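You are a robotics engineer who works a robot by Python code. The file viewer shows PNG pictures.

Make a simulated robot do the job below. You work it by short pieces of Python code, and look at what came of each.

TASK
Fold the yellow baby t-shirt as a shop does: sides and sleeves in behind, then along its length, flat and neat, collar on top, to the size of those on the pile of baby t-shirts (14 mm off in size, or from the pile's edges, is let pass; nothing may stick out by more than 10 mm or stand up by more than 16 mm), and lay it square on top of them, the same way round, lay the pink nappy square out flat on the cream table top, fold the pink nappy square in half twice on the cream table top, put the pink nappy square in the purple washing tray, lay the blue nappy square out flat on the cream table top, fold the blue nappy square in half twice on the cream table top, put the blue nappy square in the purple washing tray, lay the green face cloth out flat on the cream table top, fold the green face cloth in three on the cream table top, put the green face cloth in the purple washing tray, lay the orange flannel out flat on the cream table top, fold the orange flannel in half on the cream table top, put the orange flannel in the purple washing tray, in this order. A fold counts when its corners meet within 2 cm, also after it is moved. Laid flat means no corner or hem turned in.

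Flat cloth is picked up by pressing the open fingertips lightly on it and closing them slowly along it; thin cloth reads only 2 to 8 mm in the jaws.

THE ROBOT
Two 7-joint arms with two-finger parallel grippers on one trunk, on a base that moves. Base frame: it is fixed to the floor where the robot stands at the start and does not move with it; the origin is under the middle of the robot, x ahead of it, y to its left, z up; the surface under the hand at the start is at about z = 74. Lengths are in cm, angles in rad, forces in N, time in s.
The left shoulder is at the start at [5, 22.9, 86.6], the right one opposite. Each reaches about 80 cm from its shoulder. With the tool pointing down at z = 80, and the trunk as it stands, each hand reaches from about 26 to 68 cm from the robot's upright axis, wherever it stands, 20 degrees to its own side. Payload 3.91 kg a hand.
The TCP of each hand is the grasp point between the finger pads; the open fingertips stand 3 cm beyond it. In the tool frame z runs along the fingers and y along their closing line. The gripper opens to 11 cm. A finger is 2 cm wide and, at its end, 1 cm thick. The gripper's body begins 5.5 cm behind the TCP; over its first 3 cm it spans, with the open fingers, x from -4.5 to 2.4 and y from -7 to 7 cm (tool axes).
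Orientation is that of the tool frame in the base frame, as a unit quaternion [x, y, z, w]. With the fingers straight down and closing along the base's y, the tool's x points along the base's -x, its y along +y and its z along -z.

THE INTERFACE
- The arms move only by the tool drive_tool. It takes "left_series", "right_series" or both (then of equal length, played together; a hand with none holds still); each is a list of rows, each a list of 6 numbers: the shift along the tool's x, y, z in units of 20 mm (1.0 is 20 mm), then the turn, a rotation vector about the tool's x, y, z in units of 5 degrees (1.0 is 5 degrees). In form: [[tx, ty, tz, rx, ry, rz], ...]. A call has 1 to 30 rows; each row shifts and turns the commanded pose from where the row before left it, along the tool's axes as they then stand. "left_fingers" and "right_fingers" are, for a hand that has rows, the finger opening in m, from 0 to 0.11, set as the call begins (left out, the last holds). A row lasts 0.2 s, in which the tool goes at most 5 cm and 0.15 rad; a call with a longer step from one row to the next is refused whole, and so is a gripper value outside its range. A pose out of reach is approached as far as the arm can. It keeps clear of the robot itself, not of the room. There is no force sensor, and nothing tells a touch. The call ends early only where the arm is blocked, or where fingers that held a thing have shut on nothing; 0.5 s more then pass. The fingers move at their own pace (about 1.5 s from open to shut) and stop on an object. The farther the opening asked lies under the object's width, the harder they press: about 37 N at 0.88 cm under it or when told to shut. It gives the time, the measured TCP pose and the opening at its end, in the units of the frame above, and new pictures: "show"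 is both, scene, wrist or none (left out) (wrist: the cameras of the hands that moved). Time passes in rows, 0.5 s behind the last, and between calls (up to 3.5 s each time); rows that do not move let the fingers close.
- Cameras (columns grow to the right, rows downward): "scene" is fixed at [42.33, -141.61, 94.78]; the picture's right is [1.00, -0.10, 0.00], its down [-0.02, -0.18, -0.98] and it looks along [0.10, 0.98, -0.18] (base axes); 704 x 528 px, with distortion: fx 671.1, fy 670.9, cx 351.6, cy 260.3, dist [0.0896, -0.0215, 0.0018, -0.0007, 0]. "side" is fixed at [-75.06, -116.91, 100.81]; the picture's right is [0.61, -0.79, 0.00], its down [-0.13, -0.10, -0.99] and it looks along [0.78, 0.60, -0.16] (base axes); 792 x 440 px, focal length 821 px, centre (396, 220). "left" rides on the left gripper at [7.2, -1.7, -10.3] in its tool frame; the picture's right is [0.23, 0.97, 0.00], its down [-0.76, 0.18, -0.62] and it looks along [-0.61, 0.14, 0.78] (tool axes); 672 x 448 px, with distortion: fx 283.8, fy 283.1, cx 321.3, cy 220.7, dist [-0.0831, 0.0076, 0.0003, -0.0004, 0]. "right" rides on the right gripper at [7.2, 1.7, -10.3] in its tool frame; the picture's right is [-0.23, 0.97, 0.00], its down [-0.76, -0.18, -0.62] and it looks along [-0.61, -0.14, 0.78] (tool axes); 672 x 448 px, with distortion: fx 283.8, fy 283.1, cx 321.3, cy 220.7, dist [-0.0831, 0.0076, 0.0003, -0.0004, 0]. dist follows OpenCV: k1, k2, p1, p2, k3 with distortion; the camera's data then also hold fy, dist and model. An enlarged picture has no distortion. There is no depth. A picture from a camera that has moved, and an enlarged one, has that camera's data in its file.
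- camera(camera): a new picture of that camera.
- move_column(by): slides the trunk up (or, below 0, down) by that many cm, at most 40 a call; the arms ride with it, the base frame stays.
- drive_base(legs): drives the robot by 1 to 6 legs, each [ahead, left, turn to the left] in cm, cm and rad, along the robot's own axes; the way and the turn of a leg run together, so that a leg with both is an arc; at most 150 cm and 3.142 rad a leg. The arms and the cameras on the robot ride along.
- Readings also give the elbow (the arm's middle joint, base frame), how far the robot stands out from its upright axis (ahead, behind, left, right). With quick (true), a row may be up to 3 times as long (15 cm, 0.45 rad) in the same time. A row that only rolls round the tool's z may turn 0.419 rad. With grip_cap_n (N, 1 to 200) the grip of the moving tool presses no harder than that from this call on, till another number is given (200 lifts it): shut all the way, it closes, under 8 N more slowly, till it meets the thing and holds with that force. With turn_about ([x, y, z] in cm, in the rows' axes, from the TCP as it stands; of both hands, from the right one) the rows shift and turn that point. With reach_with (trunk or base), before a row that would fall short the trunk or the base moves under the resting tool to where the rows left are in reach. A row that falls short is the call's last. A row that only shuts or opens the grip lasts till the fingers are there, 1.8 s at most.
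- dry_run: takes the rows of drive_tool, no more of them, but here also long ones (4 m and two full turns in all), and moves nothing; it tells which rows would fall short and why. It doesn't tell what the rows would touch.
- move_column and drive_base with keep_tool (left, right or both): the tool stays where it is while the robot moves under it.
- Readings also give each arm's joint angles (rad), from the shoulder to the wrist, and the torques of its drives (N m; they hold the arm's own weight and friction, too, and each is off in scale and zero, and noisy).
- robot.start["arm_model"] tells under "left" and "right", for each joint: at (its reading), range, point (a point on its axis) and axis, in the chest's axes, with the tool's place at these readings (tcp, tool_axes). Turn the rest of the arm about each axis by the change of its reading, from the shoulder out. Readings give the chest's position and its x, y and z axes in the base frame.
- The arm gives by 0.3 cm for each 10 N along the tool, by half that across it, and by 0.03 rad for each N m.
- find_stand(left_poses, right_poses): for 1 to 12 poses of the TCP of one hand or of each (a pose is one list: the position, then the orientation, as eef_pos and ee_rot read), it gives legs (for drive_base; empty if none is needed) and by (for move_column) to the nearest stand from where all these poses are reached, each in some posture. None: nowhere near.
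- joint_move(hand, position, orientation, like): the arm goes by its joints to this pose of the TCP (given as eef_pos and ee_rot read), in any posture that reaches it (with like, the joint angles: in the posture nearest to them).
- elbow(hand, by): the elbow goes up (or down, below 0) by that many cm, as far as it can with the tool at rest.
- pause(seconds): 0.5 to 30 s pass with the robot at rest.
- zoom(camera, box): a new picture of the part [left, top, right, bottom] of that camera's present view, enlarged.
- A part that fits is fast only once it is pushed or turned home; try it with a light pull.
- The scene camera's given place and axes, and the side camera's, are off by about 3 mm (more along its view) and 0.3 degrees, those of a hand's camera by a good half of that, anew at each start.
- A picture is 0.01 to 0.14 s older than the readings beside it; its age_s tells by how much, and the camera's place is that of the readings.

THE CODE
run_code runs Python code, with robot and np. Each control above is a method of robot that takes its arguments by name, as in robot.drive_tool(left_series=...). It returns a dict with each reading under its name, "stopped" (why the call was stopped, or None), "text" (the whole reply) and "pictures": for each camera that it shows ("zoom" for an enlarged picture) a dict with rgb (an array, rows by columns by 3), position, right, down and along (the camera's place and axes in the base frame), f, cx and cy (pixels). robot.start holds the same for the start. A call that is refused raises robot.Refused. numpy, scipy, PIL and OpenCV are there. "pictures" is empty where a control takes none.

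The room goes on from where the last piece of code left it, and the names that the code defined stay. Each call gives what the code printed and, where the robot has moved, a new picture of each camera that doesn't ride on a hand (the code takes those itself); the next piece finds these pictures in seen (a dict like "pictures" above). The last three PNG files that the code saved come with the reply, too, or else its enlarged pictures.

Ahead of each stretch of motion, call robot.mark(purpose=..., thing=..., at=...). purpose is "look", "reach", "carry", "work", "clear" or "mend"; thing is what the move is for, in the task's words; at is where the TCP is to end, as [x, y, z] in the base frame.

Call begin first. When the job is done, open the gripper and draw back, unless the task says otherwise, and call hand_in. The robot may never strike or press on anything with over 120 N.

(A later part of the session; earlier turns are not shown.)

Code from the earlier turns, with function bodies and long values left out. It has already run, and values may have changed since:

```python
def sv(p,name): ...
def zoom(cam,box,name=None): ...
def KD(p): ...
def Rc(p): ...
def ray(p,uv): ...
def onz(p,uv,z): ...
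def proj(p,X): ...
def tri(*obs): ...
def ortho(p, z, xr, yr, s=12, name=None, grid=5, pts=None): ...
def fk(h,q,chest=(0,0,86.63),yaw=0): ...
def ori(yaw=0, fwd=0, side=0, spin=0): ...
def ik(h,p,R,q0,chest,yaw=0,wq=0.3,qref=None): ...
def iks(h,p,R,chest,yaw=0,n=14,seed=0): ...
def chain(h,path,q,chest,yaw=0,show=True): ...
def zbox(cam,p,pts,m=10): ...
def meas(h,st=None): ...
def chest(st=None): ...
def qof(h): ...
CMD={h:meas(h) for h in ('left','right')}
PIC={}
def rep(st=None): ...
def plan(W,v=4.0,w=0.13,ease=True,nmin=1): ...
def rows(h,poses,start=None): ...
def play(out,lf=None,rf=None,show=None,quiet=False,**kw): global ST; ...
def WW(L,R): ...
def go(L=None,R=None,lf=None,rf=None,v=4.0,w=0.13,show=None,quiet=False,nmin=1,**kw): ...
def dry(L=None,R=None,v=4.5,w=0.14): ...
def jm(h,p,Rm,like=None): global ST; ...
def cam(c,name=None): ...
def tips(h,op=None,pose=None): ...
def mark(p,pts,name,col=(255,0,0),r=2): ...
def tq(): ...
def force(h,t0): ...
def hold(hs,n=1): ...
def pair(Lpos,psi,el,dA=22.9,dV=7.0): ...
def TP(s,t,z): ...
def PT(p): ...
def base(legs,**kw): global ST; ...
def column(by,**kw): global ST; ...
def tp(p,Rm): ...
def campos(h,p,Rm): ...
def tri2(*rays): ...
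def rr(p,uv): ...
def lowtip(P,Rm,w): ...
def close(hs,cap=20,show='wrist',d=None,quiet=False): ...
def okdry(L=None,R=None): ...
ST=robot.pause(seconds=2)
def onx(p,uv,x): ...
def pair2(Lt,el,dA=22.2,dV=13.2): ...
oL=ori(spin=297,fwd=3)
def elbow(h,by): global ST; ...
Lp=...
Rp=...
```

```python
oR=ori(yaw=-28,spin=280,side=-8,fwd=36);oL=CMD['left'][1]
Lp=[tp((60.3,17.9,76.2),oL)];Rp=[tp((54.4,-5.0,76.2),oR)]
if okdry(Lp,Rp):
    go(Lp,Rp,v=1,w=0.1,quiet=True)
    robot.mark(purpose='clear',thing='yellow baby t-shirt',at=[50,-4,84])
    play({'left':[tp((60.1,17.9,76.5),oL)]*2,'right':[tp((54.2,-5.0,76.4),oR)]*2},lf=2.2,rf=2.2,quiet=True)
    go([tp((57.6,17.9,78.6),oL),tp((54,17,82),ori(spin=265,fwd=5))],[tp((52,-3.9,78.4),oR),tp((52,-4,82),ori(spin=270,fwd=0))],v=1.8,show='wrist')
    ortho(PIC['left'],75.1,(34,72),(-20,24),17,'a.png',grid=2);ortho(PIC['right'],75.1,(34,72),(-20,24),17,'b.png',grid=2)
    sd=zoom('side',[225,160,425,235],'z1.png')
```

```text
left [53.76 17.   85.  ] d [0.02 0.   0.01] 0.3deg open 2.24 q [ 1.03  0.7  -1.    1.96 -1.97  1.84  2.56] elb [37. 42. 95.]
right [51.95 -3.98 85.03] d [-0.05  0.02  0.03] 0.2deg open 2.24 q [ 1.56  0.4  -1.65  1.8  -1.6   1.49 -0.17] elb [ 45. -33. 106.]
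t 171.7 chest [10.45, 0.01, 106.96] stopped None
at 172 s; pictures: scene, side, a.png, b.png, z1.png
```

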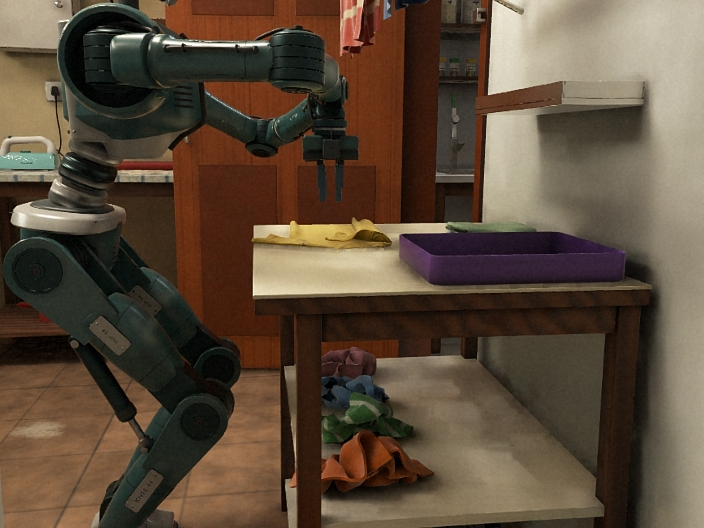

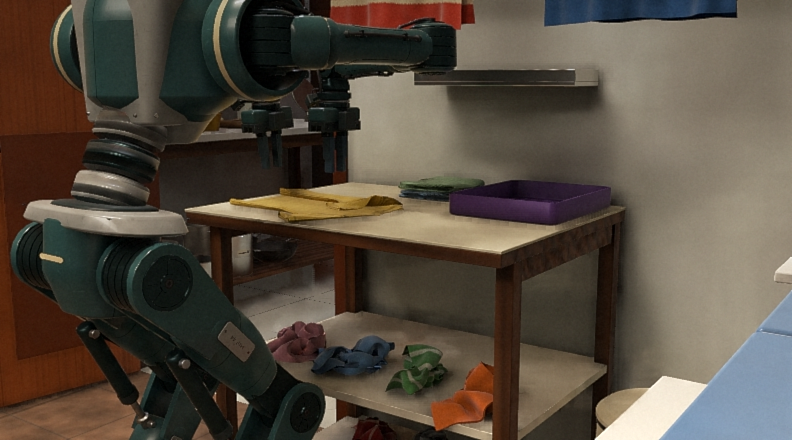

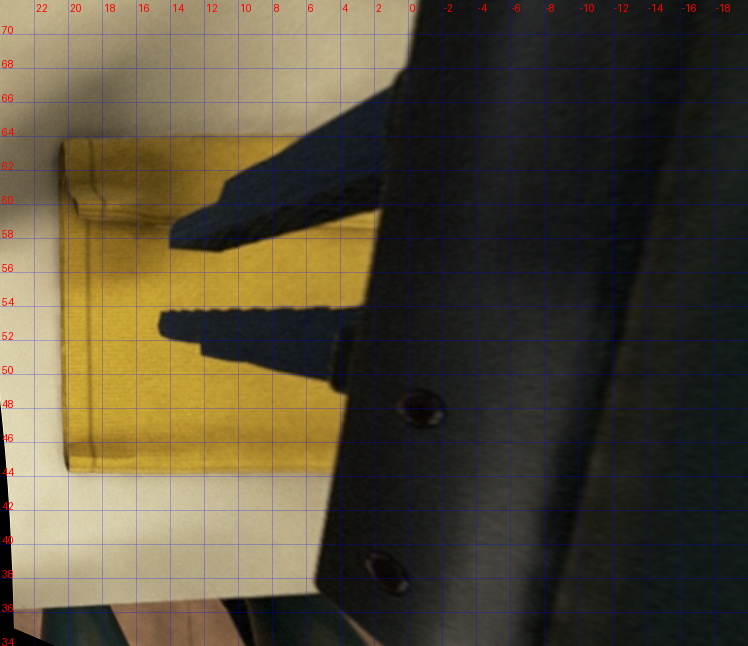

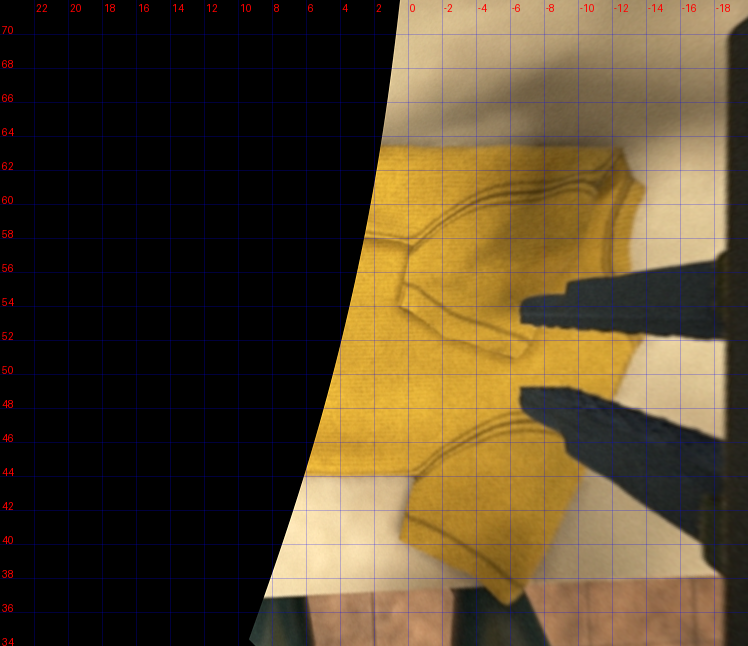

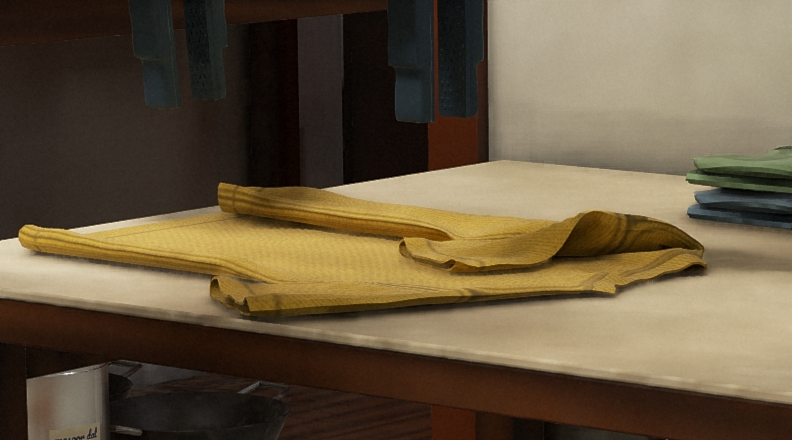

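```python
oL=ori(spin=262);oR=ori(spin=255)
robot.mark(purpose='work',thing='yellow baby t-shirt',at=[56.5,-8.6,77.4])
Lp=[tp((60.6,18.6,78.5),oL),tp((60.3,18.6,76.2),oL),tp((59.3,18.6,75.0),oL)];Rp=[tp((59.6,-9.6,78.5),oR),tp((59.2,-9.5,75.8),oR),tp((57.6,-9.0,74.4),oR)]
if okdry(Lp,Rp):
    go(Lp,Rp,lf=0.6,rf=0.6,v=[2.2,1,0.6],grip_cap_n=200)
    robot.mark(purpose='reach',thing='yellow baby t-shirt',at=[38.8,-3.6,77])
    oR=ori(spin=245)
    Lp=[tp((58.5,18.6,78),oL),tp((45.6,18,78.2),oL)];Rp=[tp((56.5,-8.5,78),ori(spin=255)),tp((39.3,-3.9,77.5),oR)]
    if okdry(Lp,Rp):
        go(Lp,Rp,lf=3,rf=3,v=[1.8,3.2],show='wrist')
        ortho(PIC['left'],75.1,(34,66),(0,24),26,'a.png',grid=2);ortho(PIC['right'],74.7,(32,66),(-18,6),26,'b.png',grid=2)
        sd=zoom('side',[225,160,425,235],'z1.png')
```

```text
left [59.3  18.64 77.96] d [-0.    0.04 -0.04] 0.2deg open 0.59 q [ 1.    0.62 -1.08  1.61 -2.02  1.71  2.27] elb [38. 40. 94.]
right [57.55 -8.98 77.4 ] d [-0.05  0.02 -0.  ] 0.1deg open 0.59 q [ 1.43  0.46 -1.71  1.59 -1.71  1.37 -0.16] elb [ 44. -35. 103.]
t 174.7 chest [10.46, 0.01, 106.96] stopped None
left [45.61 18.   81.21] d [0.01 0.   0.01] 0.2deg open 3.0 q [ 0.9   0.83 -1.05  2.2  -1.93  1.81  2.64] elb [33. 45. 94.]
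right [39.23 -3.85 80.46] d [-0.07  0.05 -0.04] 0.2deg open 3.0 q [ 1.45  0.4  -1.73  2.2  -1.78  1.47  0.68] elb [ 44. -33. 103.]
t 177.0 chest [10.47, 0.0, 106.63] stopped None
at 177 s; pictures: scene, side, a.png, b.png, z1.png
```

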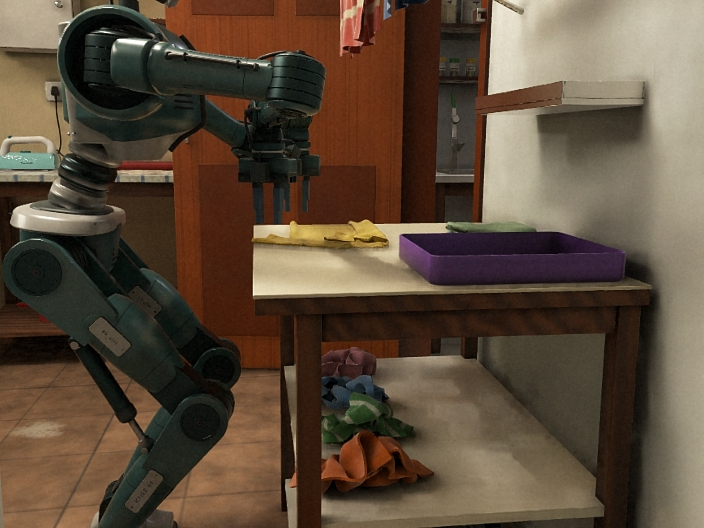

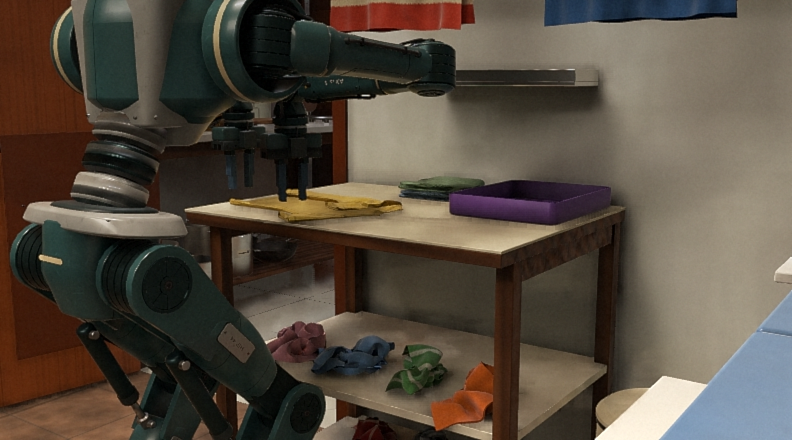

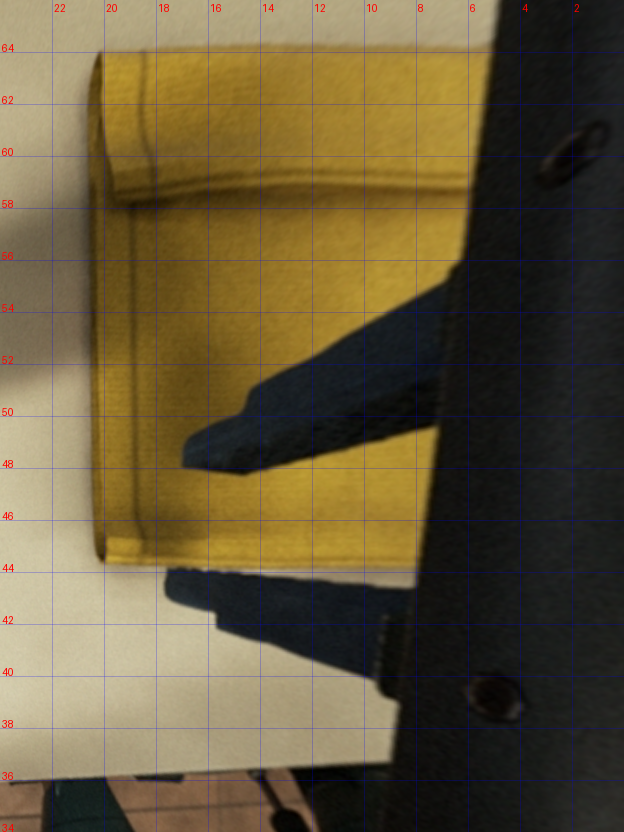

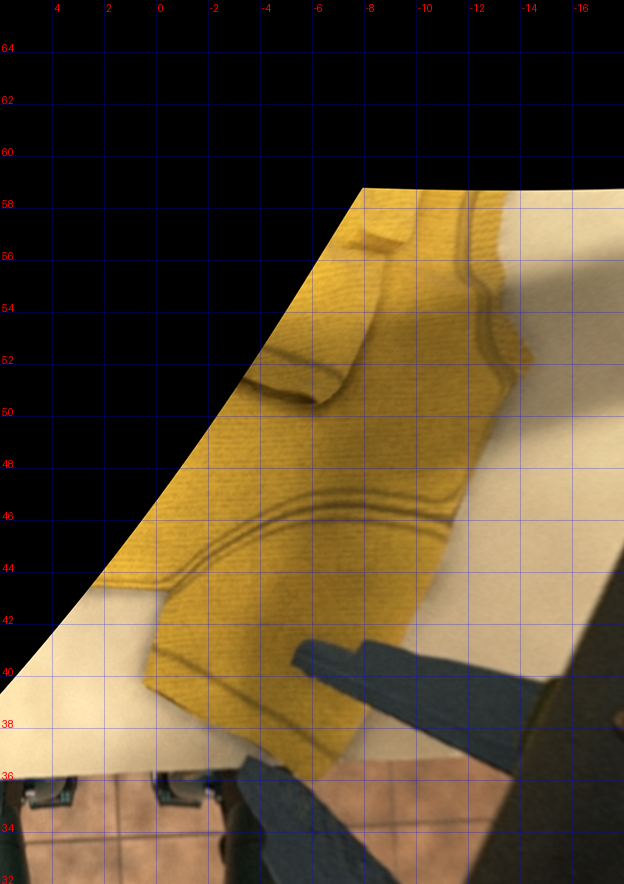

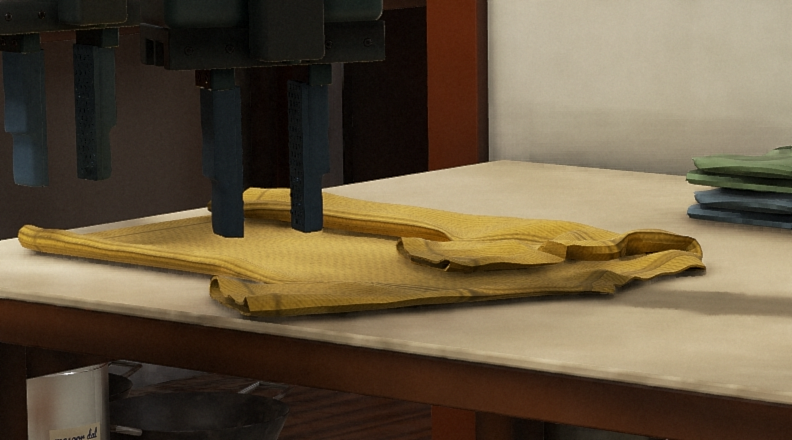

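```python
oL=ori(spin=264,fwd=4);oR=ori(yaw=-25,spin=270,fwd=5)
Lp=[tp((45.2,18.2,75.6),oL),tp((45.2,18.2,74.5),oL)];Rp=[tp((38.1,-4.4,75),oR),tp((38.1,-4.4,73.85),oR)]
if okdry(Lp,Rp):
    go(Lp,Rp,v=[1.3,0.5],show='wrist')
    zoom('right',[220,80,420,240],'z0.png')
    close(['left','right'],cap=20,d={'left':(0.9,0,0),'right':(0.8,-0.35,0)})
    zoom('left',[220,80,420,240],'z1.png');zoom('right',[220,80,420,240],'z2.png')
```

```text
left [45.03 18.19 77.44] d [ 0.04 -0.01 -0.05] 0.3deg open 3.0 q [ 0.8   0.87 -1.1   2.23 -2.1   1.7   2.66] elb [31. 45. 93.]
right [37.8  -4.26 76.95] d [-0.06  0.03  0.11] 0.1deg open 3.0 q [ 1.41  0.35 -1.85  2.23 -1.96  1.47  0.8 ] elb [ 45. -32. 102.]
t 178.5 chest [10.45, -0.01, 106.81] stopped None
left [45.85 18.18 77.52] d [-0.04 -0.02  0.03] 0.2deg open 0.25 q [ 0.82  0.86 -1.1   2.2  -2.09  1.7   2.65] elb [32. 45. 93.]
right [38.57 -4.61 76.93] d [-0.09  0.03  0.09] 0.1deg open 0.36 q [ 1.41  0.37 -1.85  2.22 -1.96  1.46  0.77] elb [ 45. -32. 102.]
t 179.9 chest [10.44, -0.01, 106.8] stopped None
at 180 s; pictures: scene, side, z0.png, z1.png, z2.png
```

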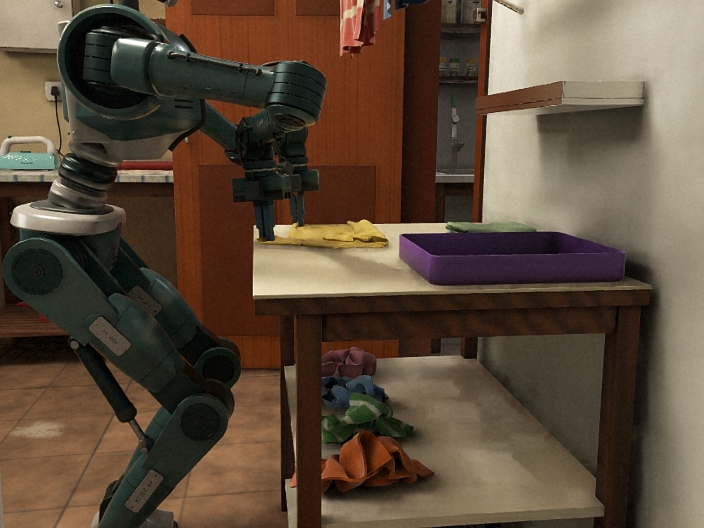

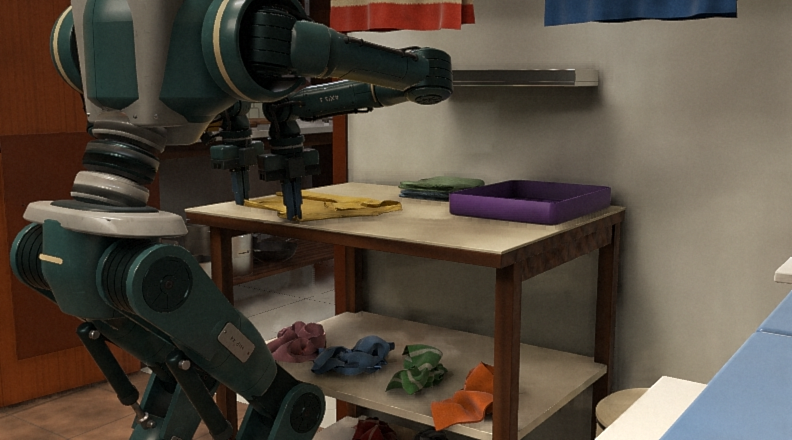

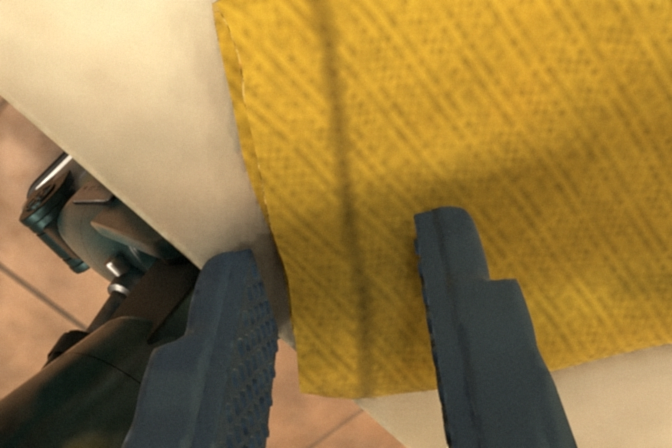

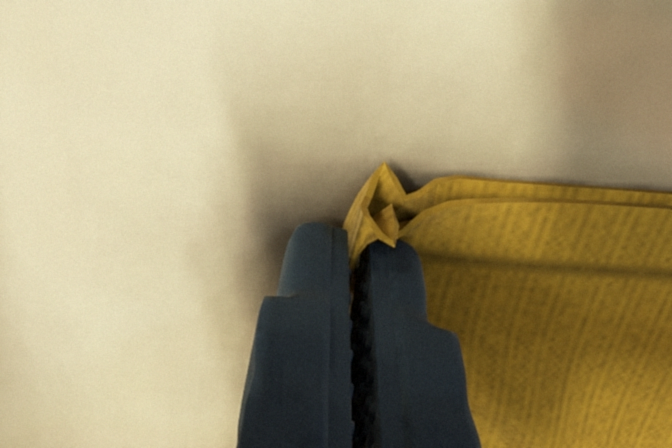

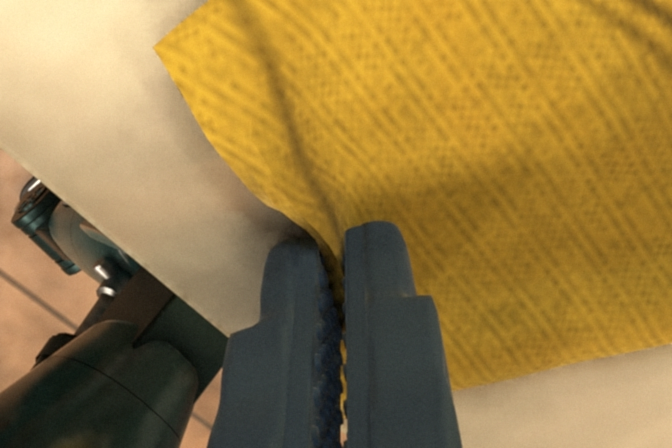

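```python
Lp=[tp((x,18.2,z),ori(spin=266,fwd=f)) for x,z,f in ((47,76.7,-4),(49.5,77.9,-15),(52.2,77.4,-27),(54.1,76.1,-35))]
Rp=[tp((x,-4.7,z),ori(yaw=yw_,spin=270,fwd=f)) for x,z,f,yw_ in ((41,78.8,0,-18),(47.5,81.6,-8,-2),(54,80,-18,14),(58,76.3,-27,22))]
if okdry(Lp,Rp):
    robot.mark(purpose='work',thing='yellow baby t-shirt',at=[59.3,-4.2,79])
    go(Lp,Rp,v=[1.5,2,2,1.5],w=0.09,show='wrist')
    ortho(PIC['left'],75.2,(42,68),(-4,24),28,'a.png',grid=2);ortho(PIC['right'],75.2,(42,68),(-20,8),28,'b.png',grid=2)
    zoom('scene',[290,195,407,260],'z3.png')
```

```text
left [55.83 18.21 78.58] d [0.01 0.01 0.02] 0.3deg open 0.25 q [ 1.27  0.48 -1.46  1.18 -1.4   1.91  2.24] elb [43. 36. 98.]
right [59.16 -4.15 78.95] d [-0.1   0.04 -0.02] 0.2deg open 0.34 q [ 1.42  0.02 -1.7   0.85 -1.39  1.79 -1.11] elb [ 46. -22. 102.]
t 183.8 chest [10.46, -0.01, 106.68] stopped None
at 184 s; pictures: scene, side, a.png, b.png, z3.png
```

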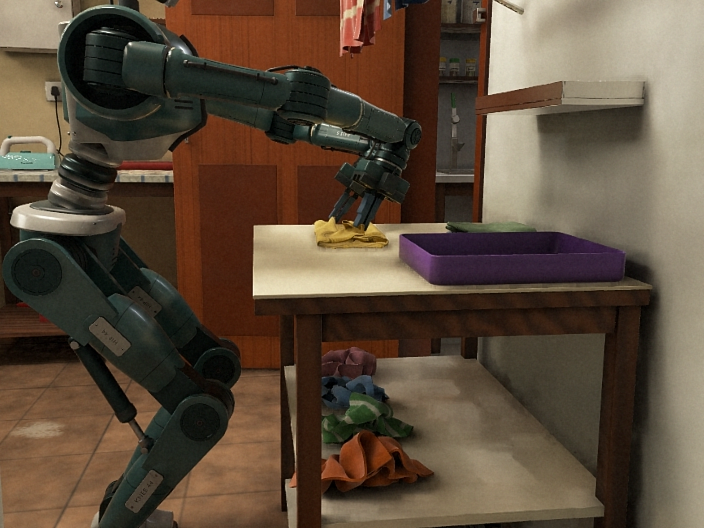

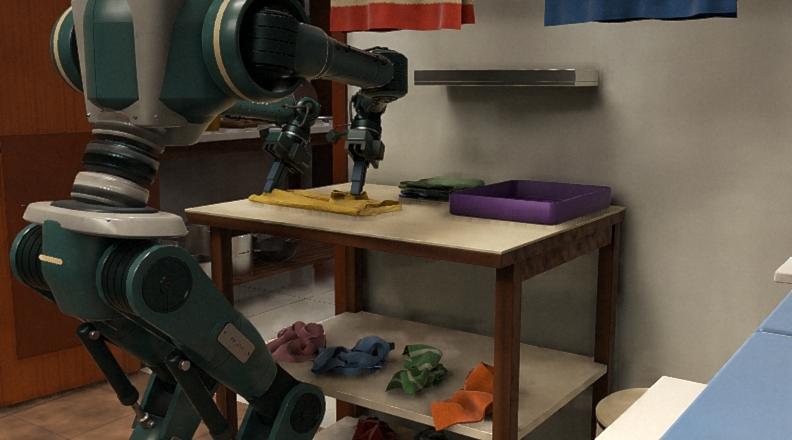

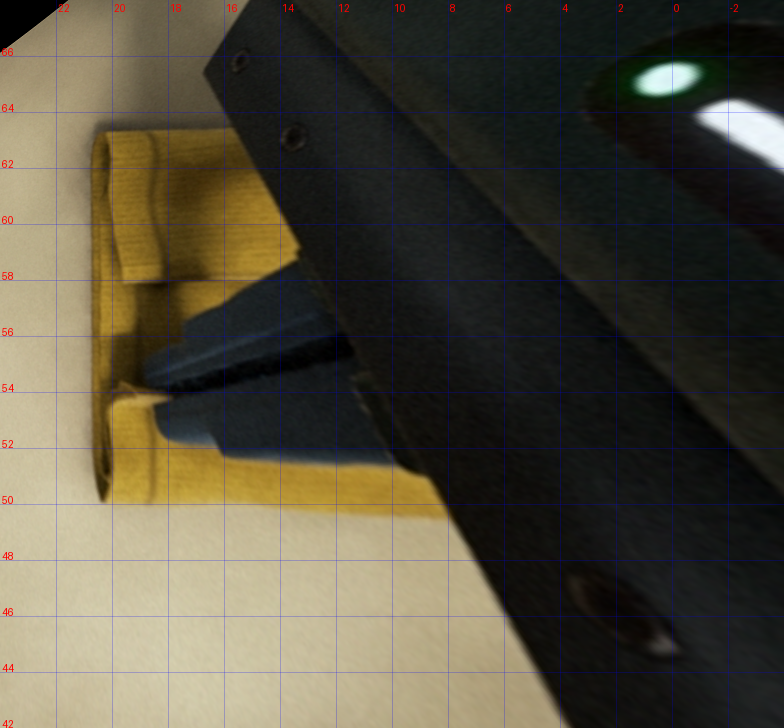

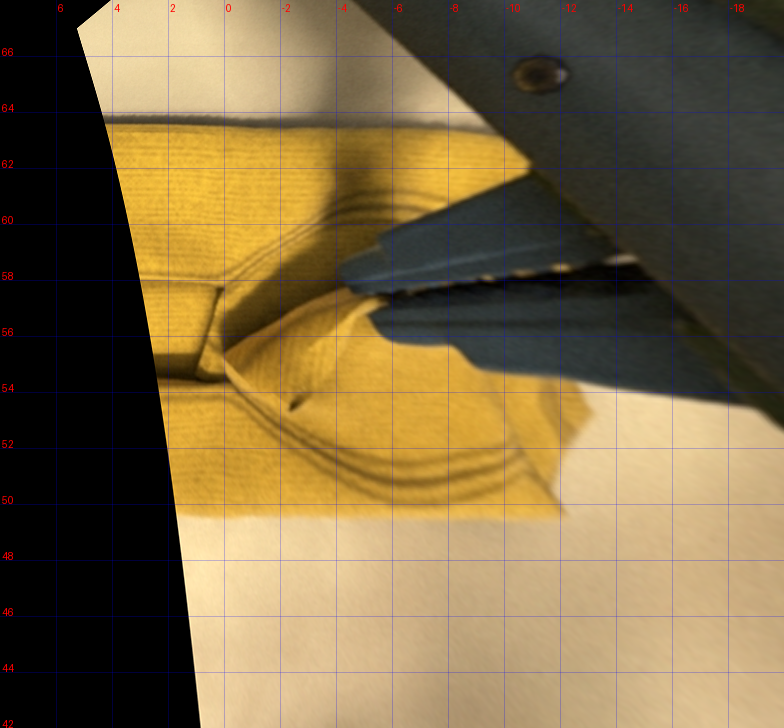

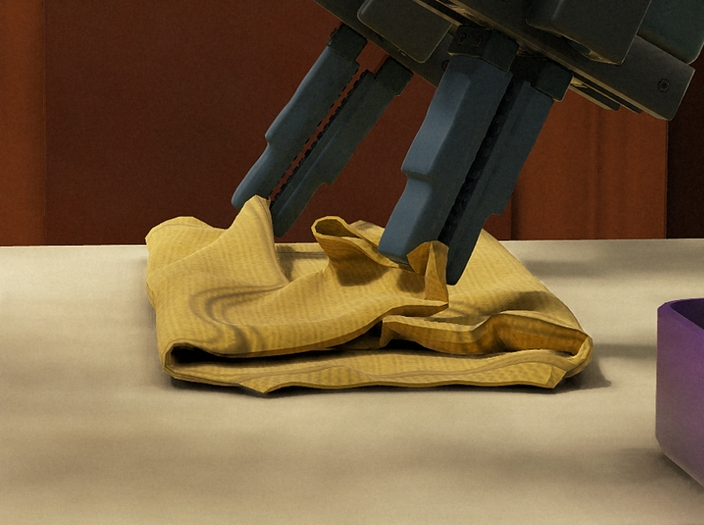

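```python
oa=CMD['left'][1];ob=CMD['right'][1]
robot.mark(purpose='clear',thing='yellow baby t-shirt',at=[60,-3,82])
play({'left':[tp((53.7,18.2,76.3),oa)]*2,'right':[tp((58.0,-4.7,76.5),ob)]*2},lf=2.2,rf=2.2,quiet=True)
oL=ori(spin=266);oR=ori(yaw=22,spin=270)
go([tp((54.8,18.2,76.4),ori(spin=266,fwd=-18)),tp((56.3,18.2,76.2),oL),tp((56.6,18.2,79.5),oL)],[tp((59.3,-4.1,76.5),ori(yaw=22,spin=270,fwd=-13)),tp((61.3,-3.3,76.0),oR),tp((61,-3.5,79.5),oR)],v=1.2,w=0.11,show='wrist')
ortho(PIC['left'],75.2,(42,68),(-4,24),28,'a.png',grid=2);ortho(PIC['right'],75.2,(42,68),(-20,8),28,'b.png',grid=2)
sd=zoom('side',[235,165,415,230],'z1.png')
```

```text
left [56.57 18.19 82.51] d [-0.03 -0.01  0.01] 0.2deg open 2.16 q [ 1.39  0.75 -1.5   1.77 -1.71  1.55  2.51] elb [ 39.  43. 103.]
right [60.88 -3.44 82.4 ] d [-0.12  0.06 -0.1 ] 0.1deg open 2.24 q [ 1.52  0.27 -1.67  1.37 -1.6   1.45 -0.85] elb [ 46. -29. 105.]
t 187.1 chest [10.48, 0.02, 106.74] stopped None
at 187 s; pictures: scene, side, a.png, b.png, z1.png
```

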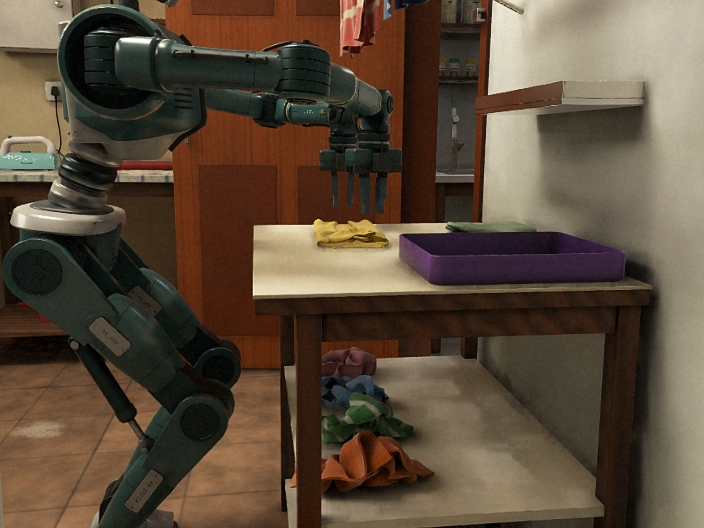

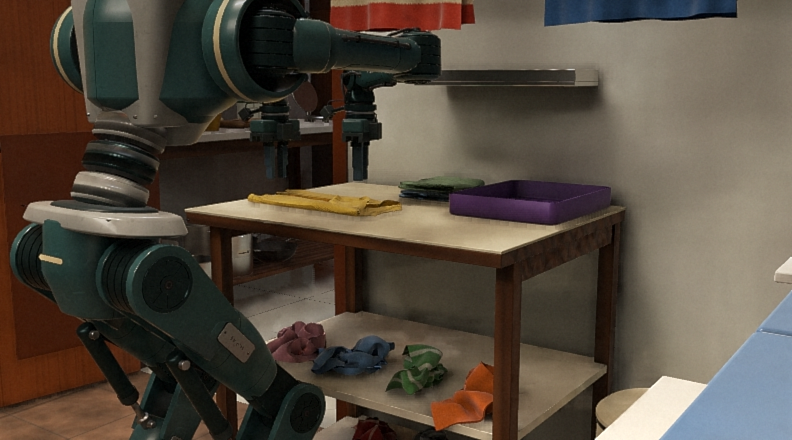

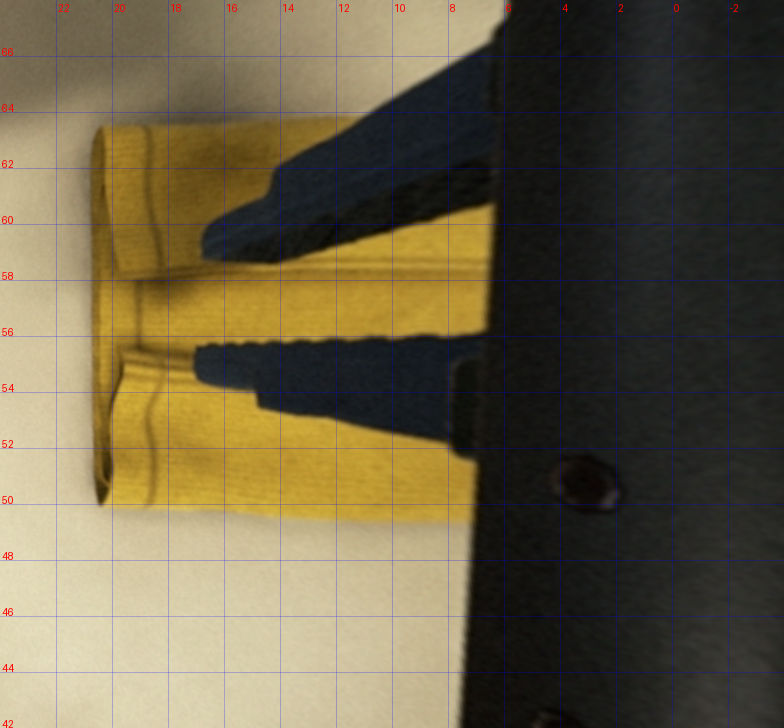

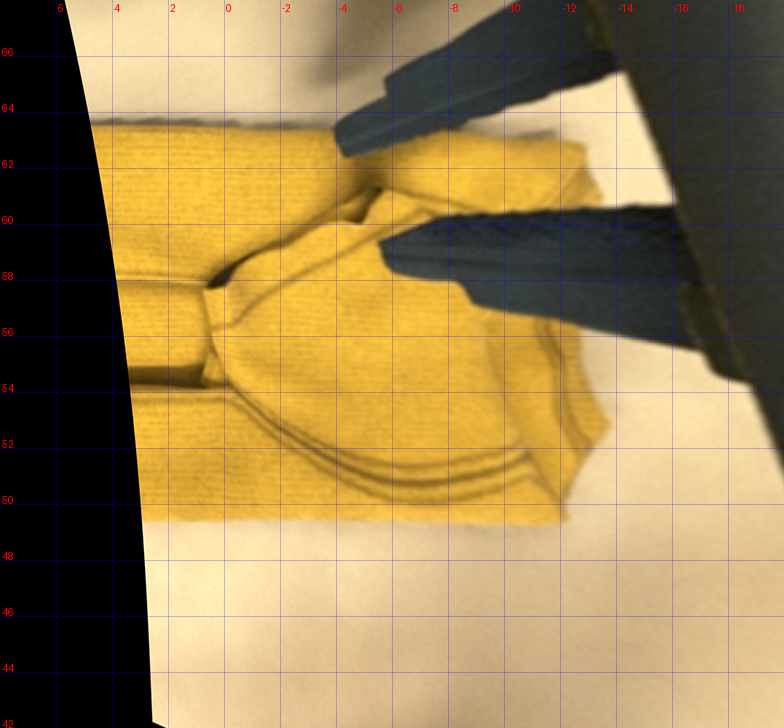

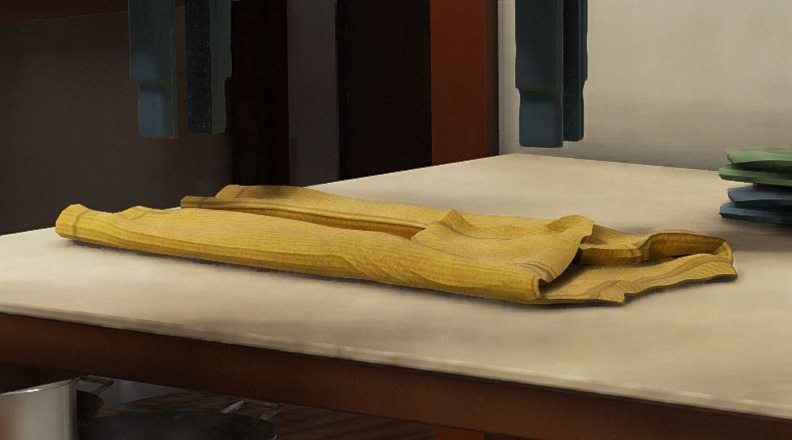

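```python
oL=ori(spin=266);oR=ori(spin=270)
robot.mark(purpose='carry',thing='yellow baby t-shirt',at=[42.7,18,77.5])
Lp=[tp((56.8,18,77.5),oL),tp((56.8,18,75.5),oL),tp((56.8,18,74.42),oL)];Rp=[tp((57.2,-11.3,78),oR),tp((57.0,-11.4,75.3),oR),tp((57.0,-11.4,73.85),oR)]
if okdry(Lp,Rp):
    go(Lp,Rp,lf=0.2,rf=0.2,v=[2.5,1.4,0.6],grip_cap_n=200,show='wrist')
    zoom('left',[220,80,420,240],'z1.png');zoom('right',[220,80,420,240],'z2.png')
```

```text
left [56.84 18.01 77.59] d [0.04 0.01 0.17] 0.2deg open 0.0 q [ 1.3   0.73 -1.54  1.72 -1.79  1.46  2.5 ] elb [ 39.  42. 100.]
right [ 56.88 -11.38  76.82] d [-0.12  0.02 -0.03] 0.3deg open 0.0 q [ 1.44  0.53 -1.75  1.65 -1.71  1.34 -0.43] elb [ 43. -37. 103.]
t 189.3 chest [10.45, 0.02, 106.84] stopped None
at 189 s; pictures: scene, side, z1.png, z2.png
```

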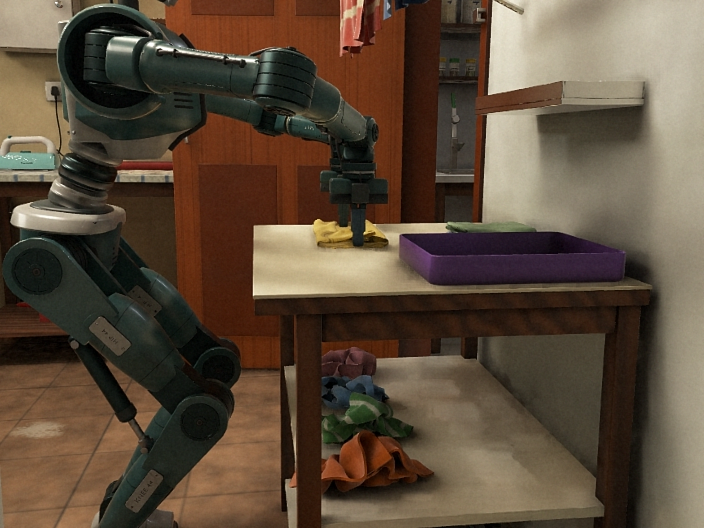

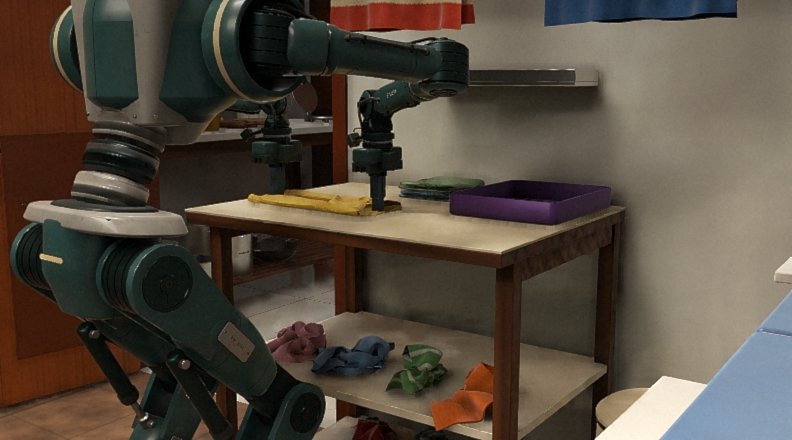

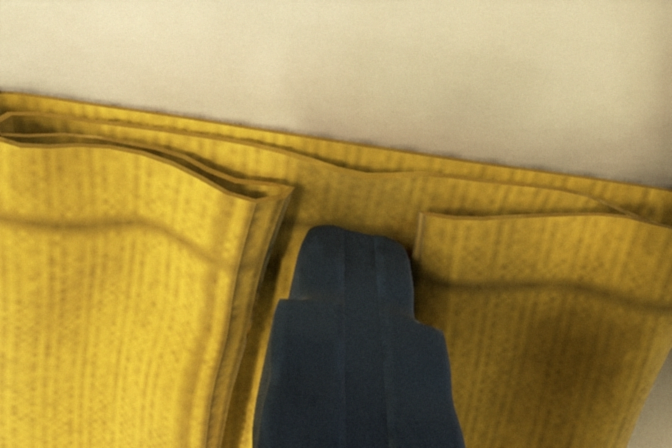

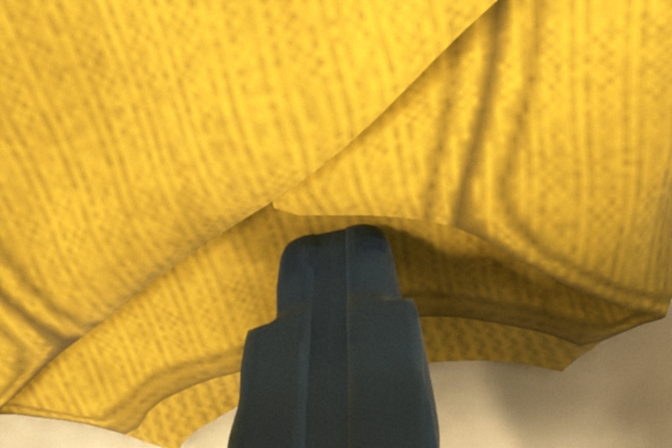

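```python
go([tp((56.8,18,74.45),oL)],[tp((57.0,-11.4,73.58),oR)],v=0.5)
base([[-13.5,0,0]])
cam('left');cam('right')
ortho(PIC['left'],75.2,(30,56),(-4,24),28,'a.png',grid=2);ortho(PIC['right'],75.2,(30,56),(-20,8),28,'b.png',grid=2)
sd=zoom('side',[180,165,380,240],'z1.png')
```

```text
left [56.83 18.01 77.6 ] d [0.03 0.01 0.15] 0.2deg open 0.0 q [ 1.3   0.73 -1.54  1.72 -1.79  1.46  2.5 ] elb [ 39.  42. 100.]
right [ 56.86 -11.37  76.77] d [-0.14  0.03  0.19] 0.3deg open 0.0 q [ 1.44  0.53 -1.75  1.65 -1.71  1.34 -0.43] elb [ 43. -37. 103.]
t 189.7 chest [10.42, 0.02, 106.84] stopped None
[-3.18, -0.17, 0.004] [52.0, 30.0, 48.0, 44.0]
left [43.13 18.13 77.59] d [0. 0. 0.] 0.0deg open 0.0 q [ 1.3   0.73 -1.54  1.72 -1.79  1.46  2.5 ] elb [ 25.  42. 100.]
right [ 43.29 -11.19  76.76] d [0. 0. 0.] 0.0deg open 0.0 q [ 1.44  0.53 -1.75  1.65 -1.71  1.34 -0.43] elb [ 29. -37. 103.]
t 191.2 chest [-3.17, -0.01, 106.83] stopped None
at 191 s; pictures: scene, side, a.png, b.png, z1.png
```

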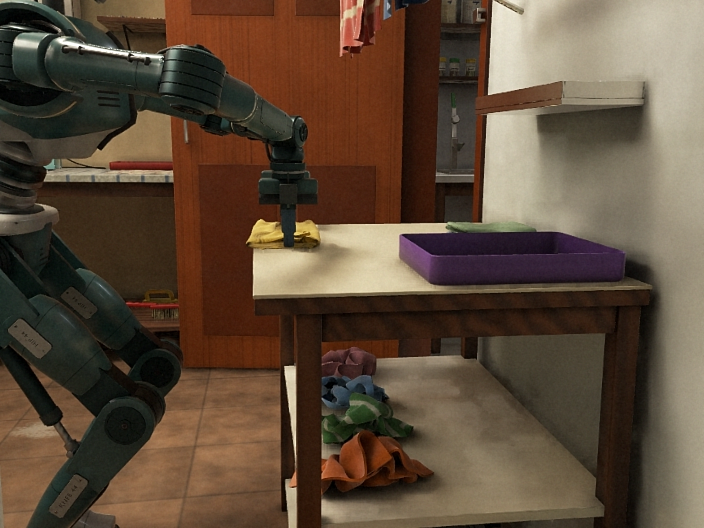

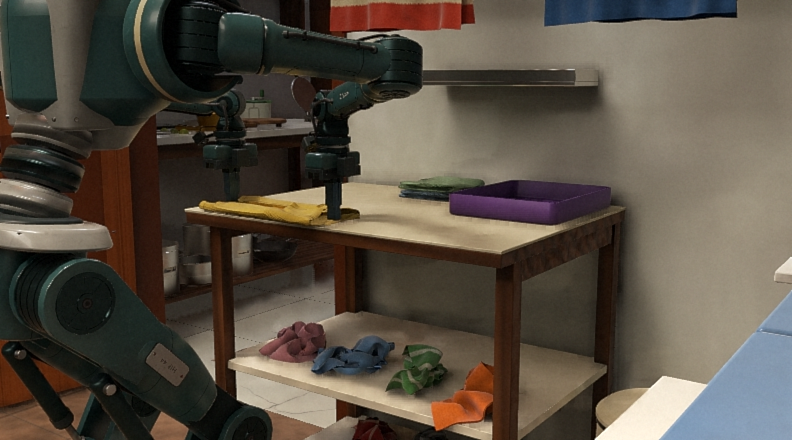

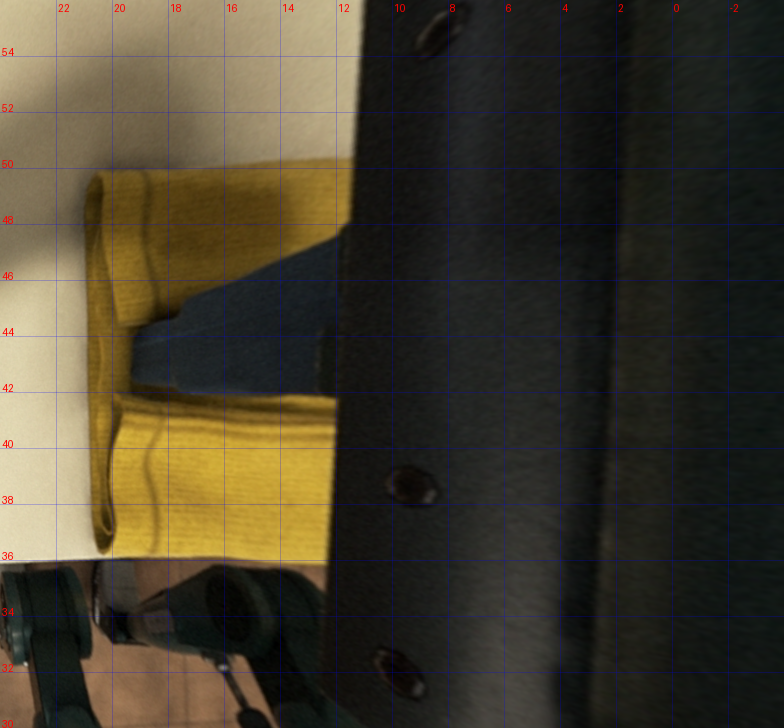

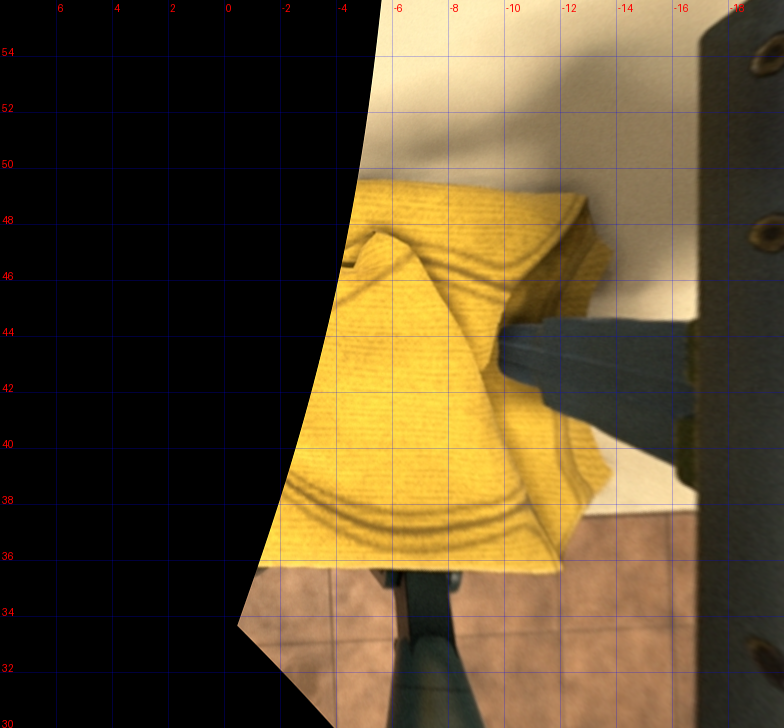

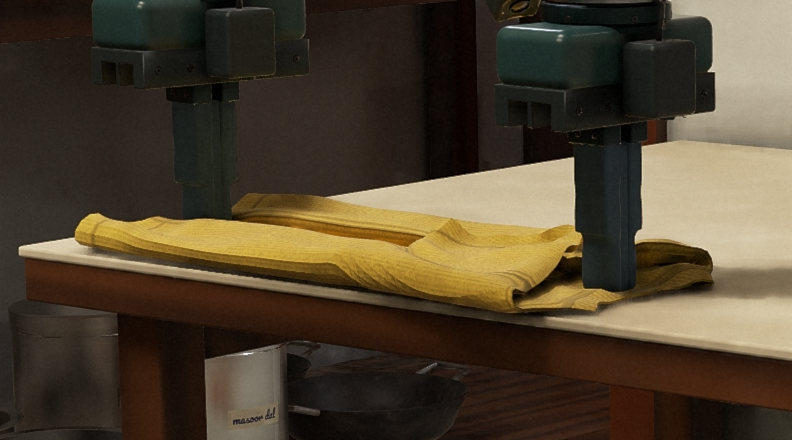

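```python
robot.mark(purpose='reach',thing='yellow baby t-shirt',at=[47.6,19.5,77.6])
oL=ori(spin=180,fwd=3,side=-8);oR=ori(spin=0,fwd=22,side=-8)
Lp=[tp((43.5,18,78),ori(spin=262)),tp((47.6,13.5,80),oL)];Rp=[tp((43,-11,78),ori(spin=272)),tp((38.5,1,80),ori(spin=345,fwd=18,side=-4))]
if okdry(Lp,Rp):
    go(Lp,Rp,lf=3,rf=3,v=[2,3.5])
    base([[0,6,0]])
    Lp=[tp((47.6,19.5,78.5),oL)];Rp=[tp((38.5,19.5,78),oR)]
    if okdry(Lp,Rp):
        go(Lp,Rp,v=3,show='wrist')
        ortho(PIC['left'],75.2,(30,56),(0,28),28,'a.png',grid=2);ortho(PIC['right'],75.2,(30,56),(0,28),28,'b.png',grid=2)
```

```text
left [47.46 13.93 82.94] d [ 0.02  0.01 -0.03] 0.3deg open 3.0 q [ 1.41  0.64 -1.5   1.6  -1.66  1.4   0.96] elb [ 28.  40. 103.]
right [37.56  1.21 82.83] d [-0.01  0.01 -0.02] 0.2deg open 3.0 q [ 1.62  0.19 -1.81  1.86 -1.9   1.45 -1.16] elb [ 33. -27. 108.]
t 194.7 chest [-3.15, -0.01, 106.79] stopped None
[-3.26, 5.98, -0.004] [60.0, 30.0, 46.0, 32.0]
left [47.47 19.72 82.94] d [0. 0. 0.] 0.0deg open 3.0 q [ 1.41  0.64 -1.5   1.6  -1.66  1.4   0.96] elb [ 28.  46. 103.]
right [37.59  6.96 82.84] d [0. 0. 0.] 0.0deg open 3.0 q [ 1.63  0.19 -1.82  1.87 -1.89  1.44 -1.15] elb [ 33. -21. 108.]
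t 196.1 chest [-3.1, 5.84, 106.77] stopped None
left [47.46 19.94 81.42] d [ 0.02  0.02 -0.05] 0.3deg open 3.0 q [ 1.38  0.64 -1.51  1.59 -1.68  1.38  0.95] elb [ 27.  46. 102.]
right [37.35 19.93 80.73] d [-0.03  0.04 -0.02] 0.2deg open 3.0 q [ 1.58 -0.29 -1.86  1.39 -1.87  1.47 -1.42] elb [ 31.  -6. 107.]
t 197.7 chest [-3.1, 5.85, 106.77] stopped None
at 198 s; pictures: scene, side, a.png, b.png
```

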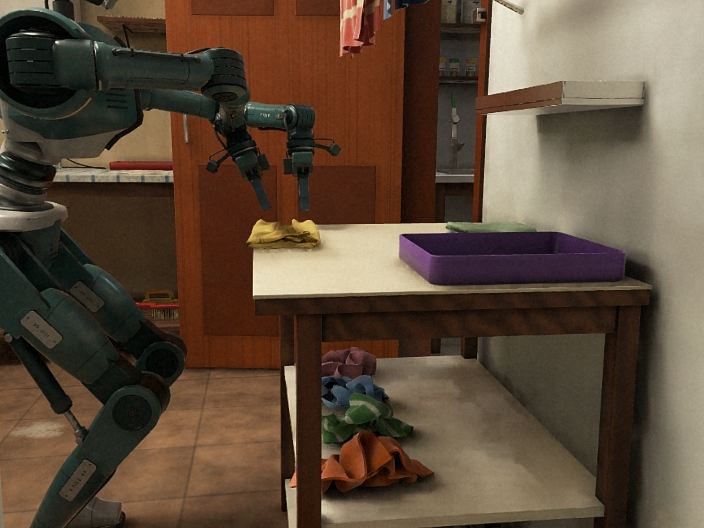

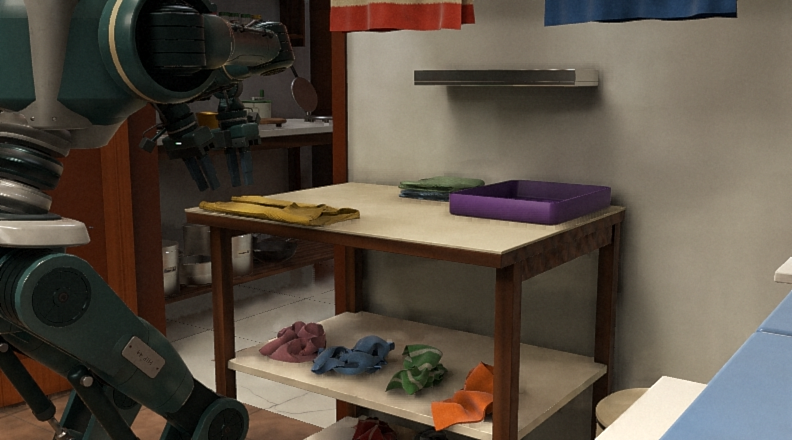

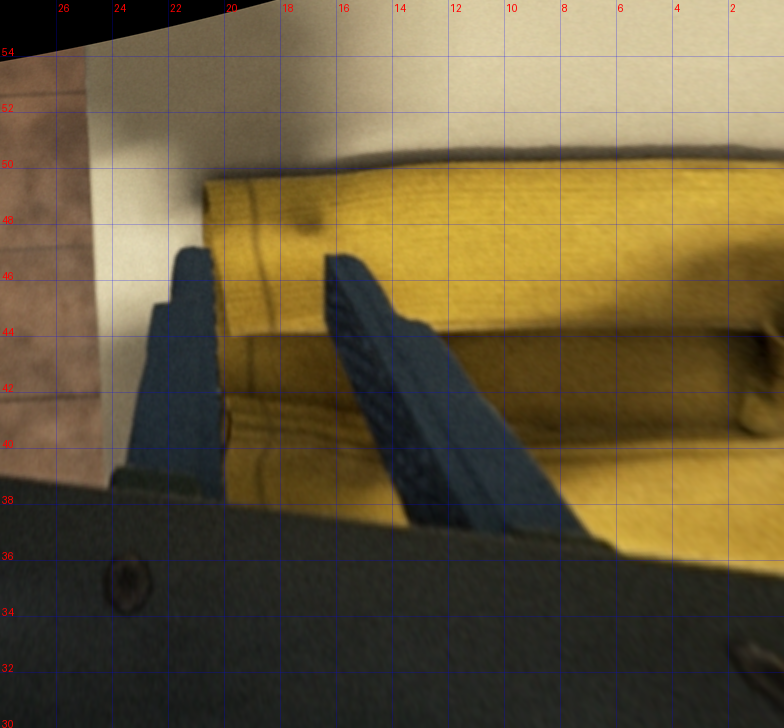

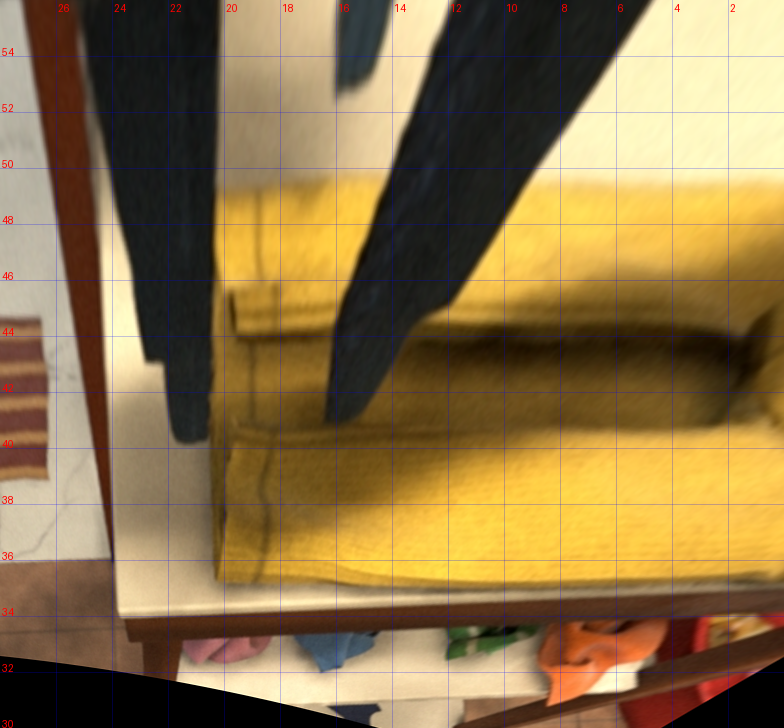

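```python
go([tp((47.2,19.6,75.9),oL),tp((47.2,19.6,74.6),oL)],[tp((37.9,19.3,75.6),oR),tp((37.9,19.3,74.25),oR)],v=[1.3,0.5],show='wrist')
zoom('left',[220,80,420,240],'z1.png');zoom('right',[220,80,420,240],'z2.png');sd=zoom('side',[170,170,302,235],'z3.png')
```

```text
left [47.08 20.   77.73] d [ 0.04 -0.02  0.16] 0.3deg open 3.0 q [ 1.32  0.64 -1.54  1.58 -1.74  1.31  0.95] elb [ 27.  46. 100.]
right [36.79 19.75 77.14] d [0.01 0.06 0.14] 0.3deg open 3.0 q [ 1.52 -0.3  -1.93  1.38 -1.92  1.42 -1.39] elb [ 31.  -6. 105.]
t 199.0 chest [-3.14, 5.83, 106.79] stopped None
at 199 s; pictures: scene, side, z1.png, z2.png, z3.png
```

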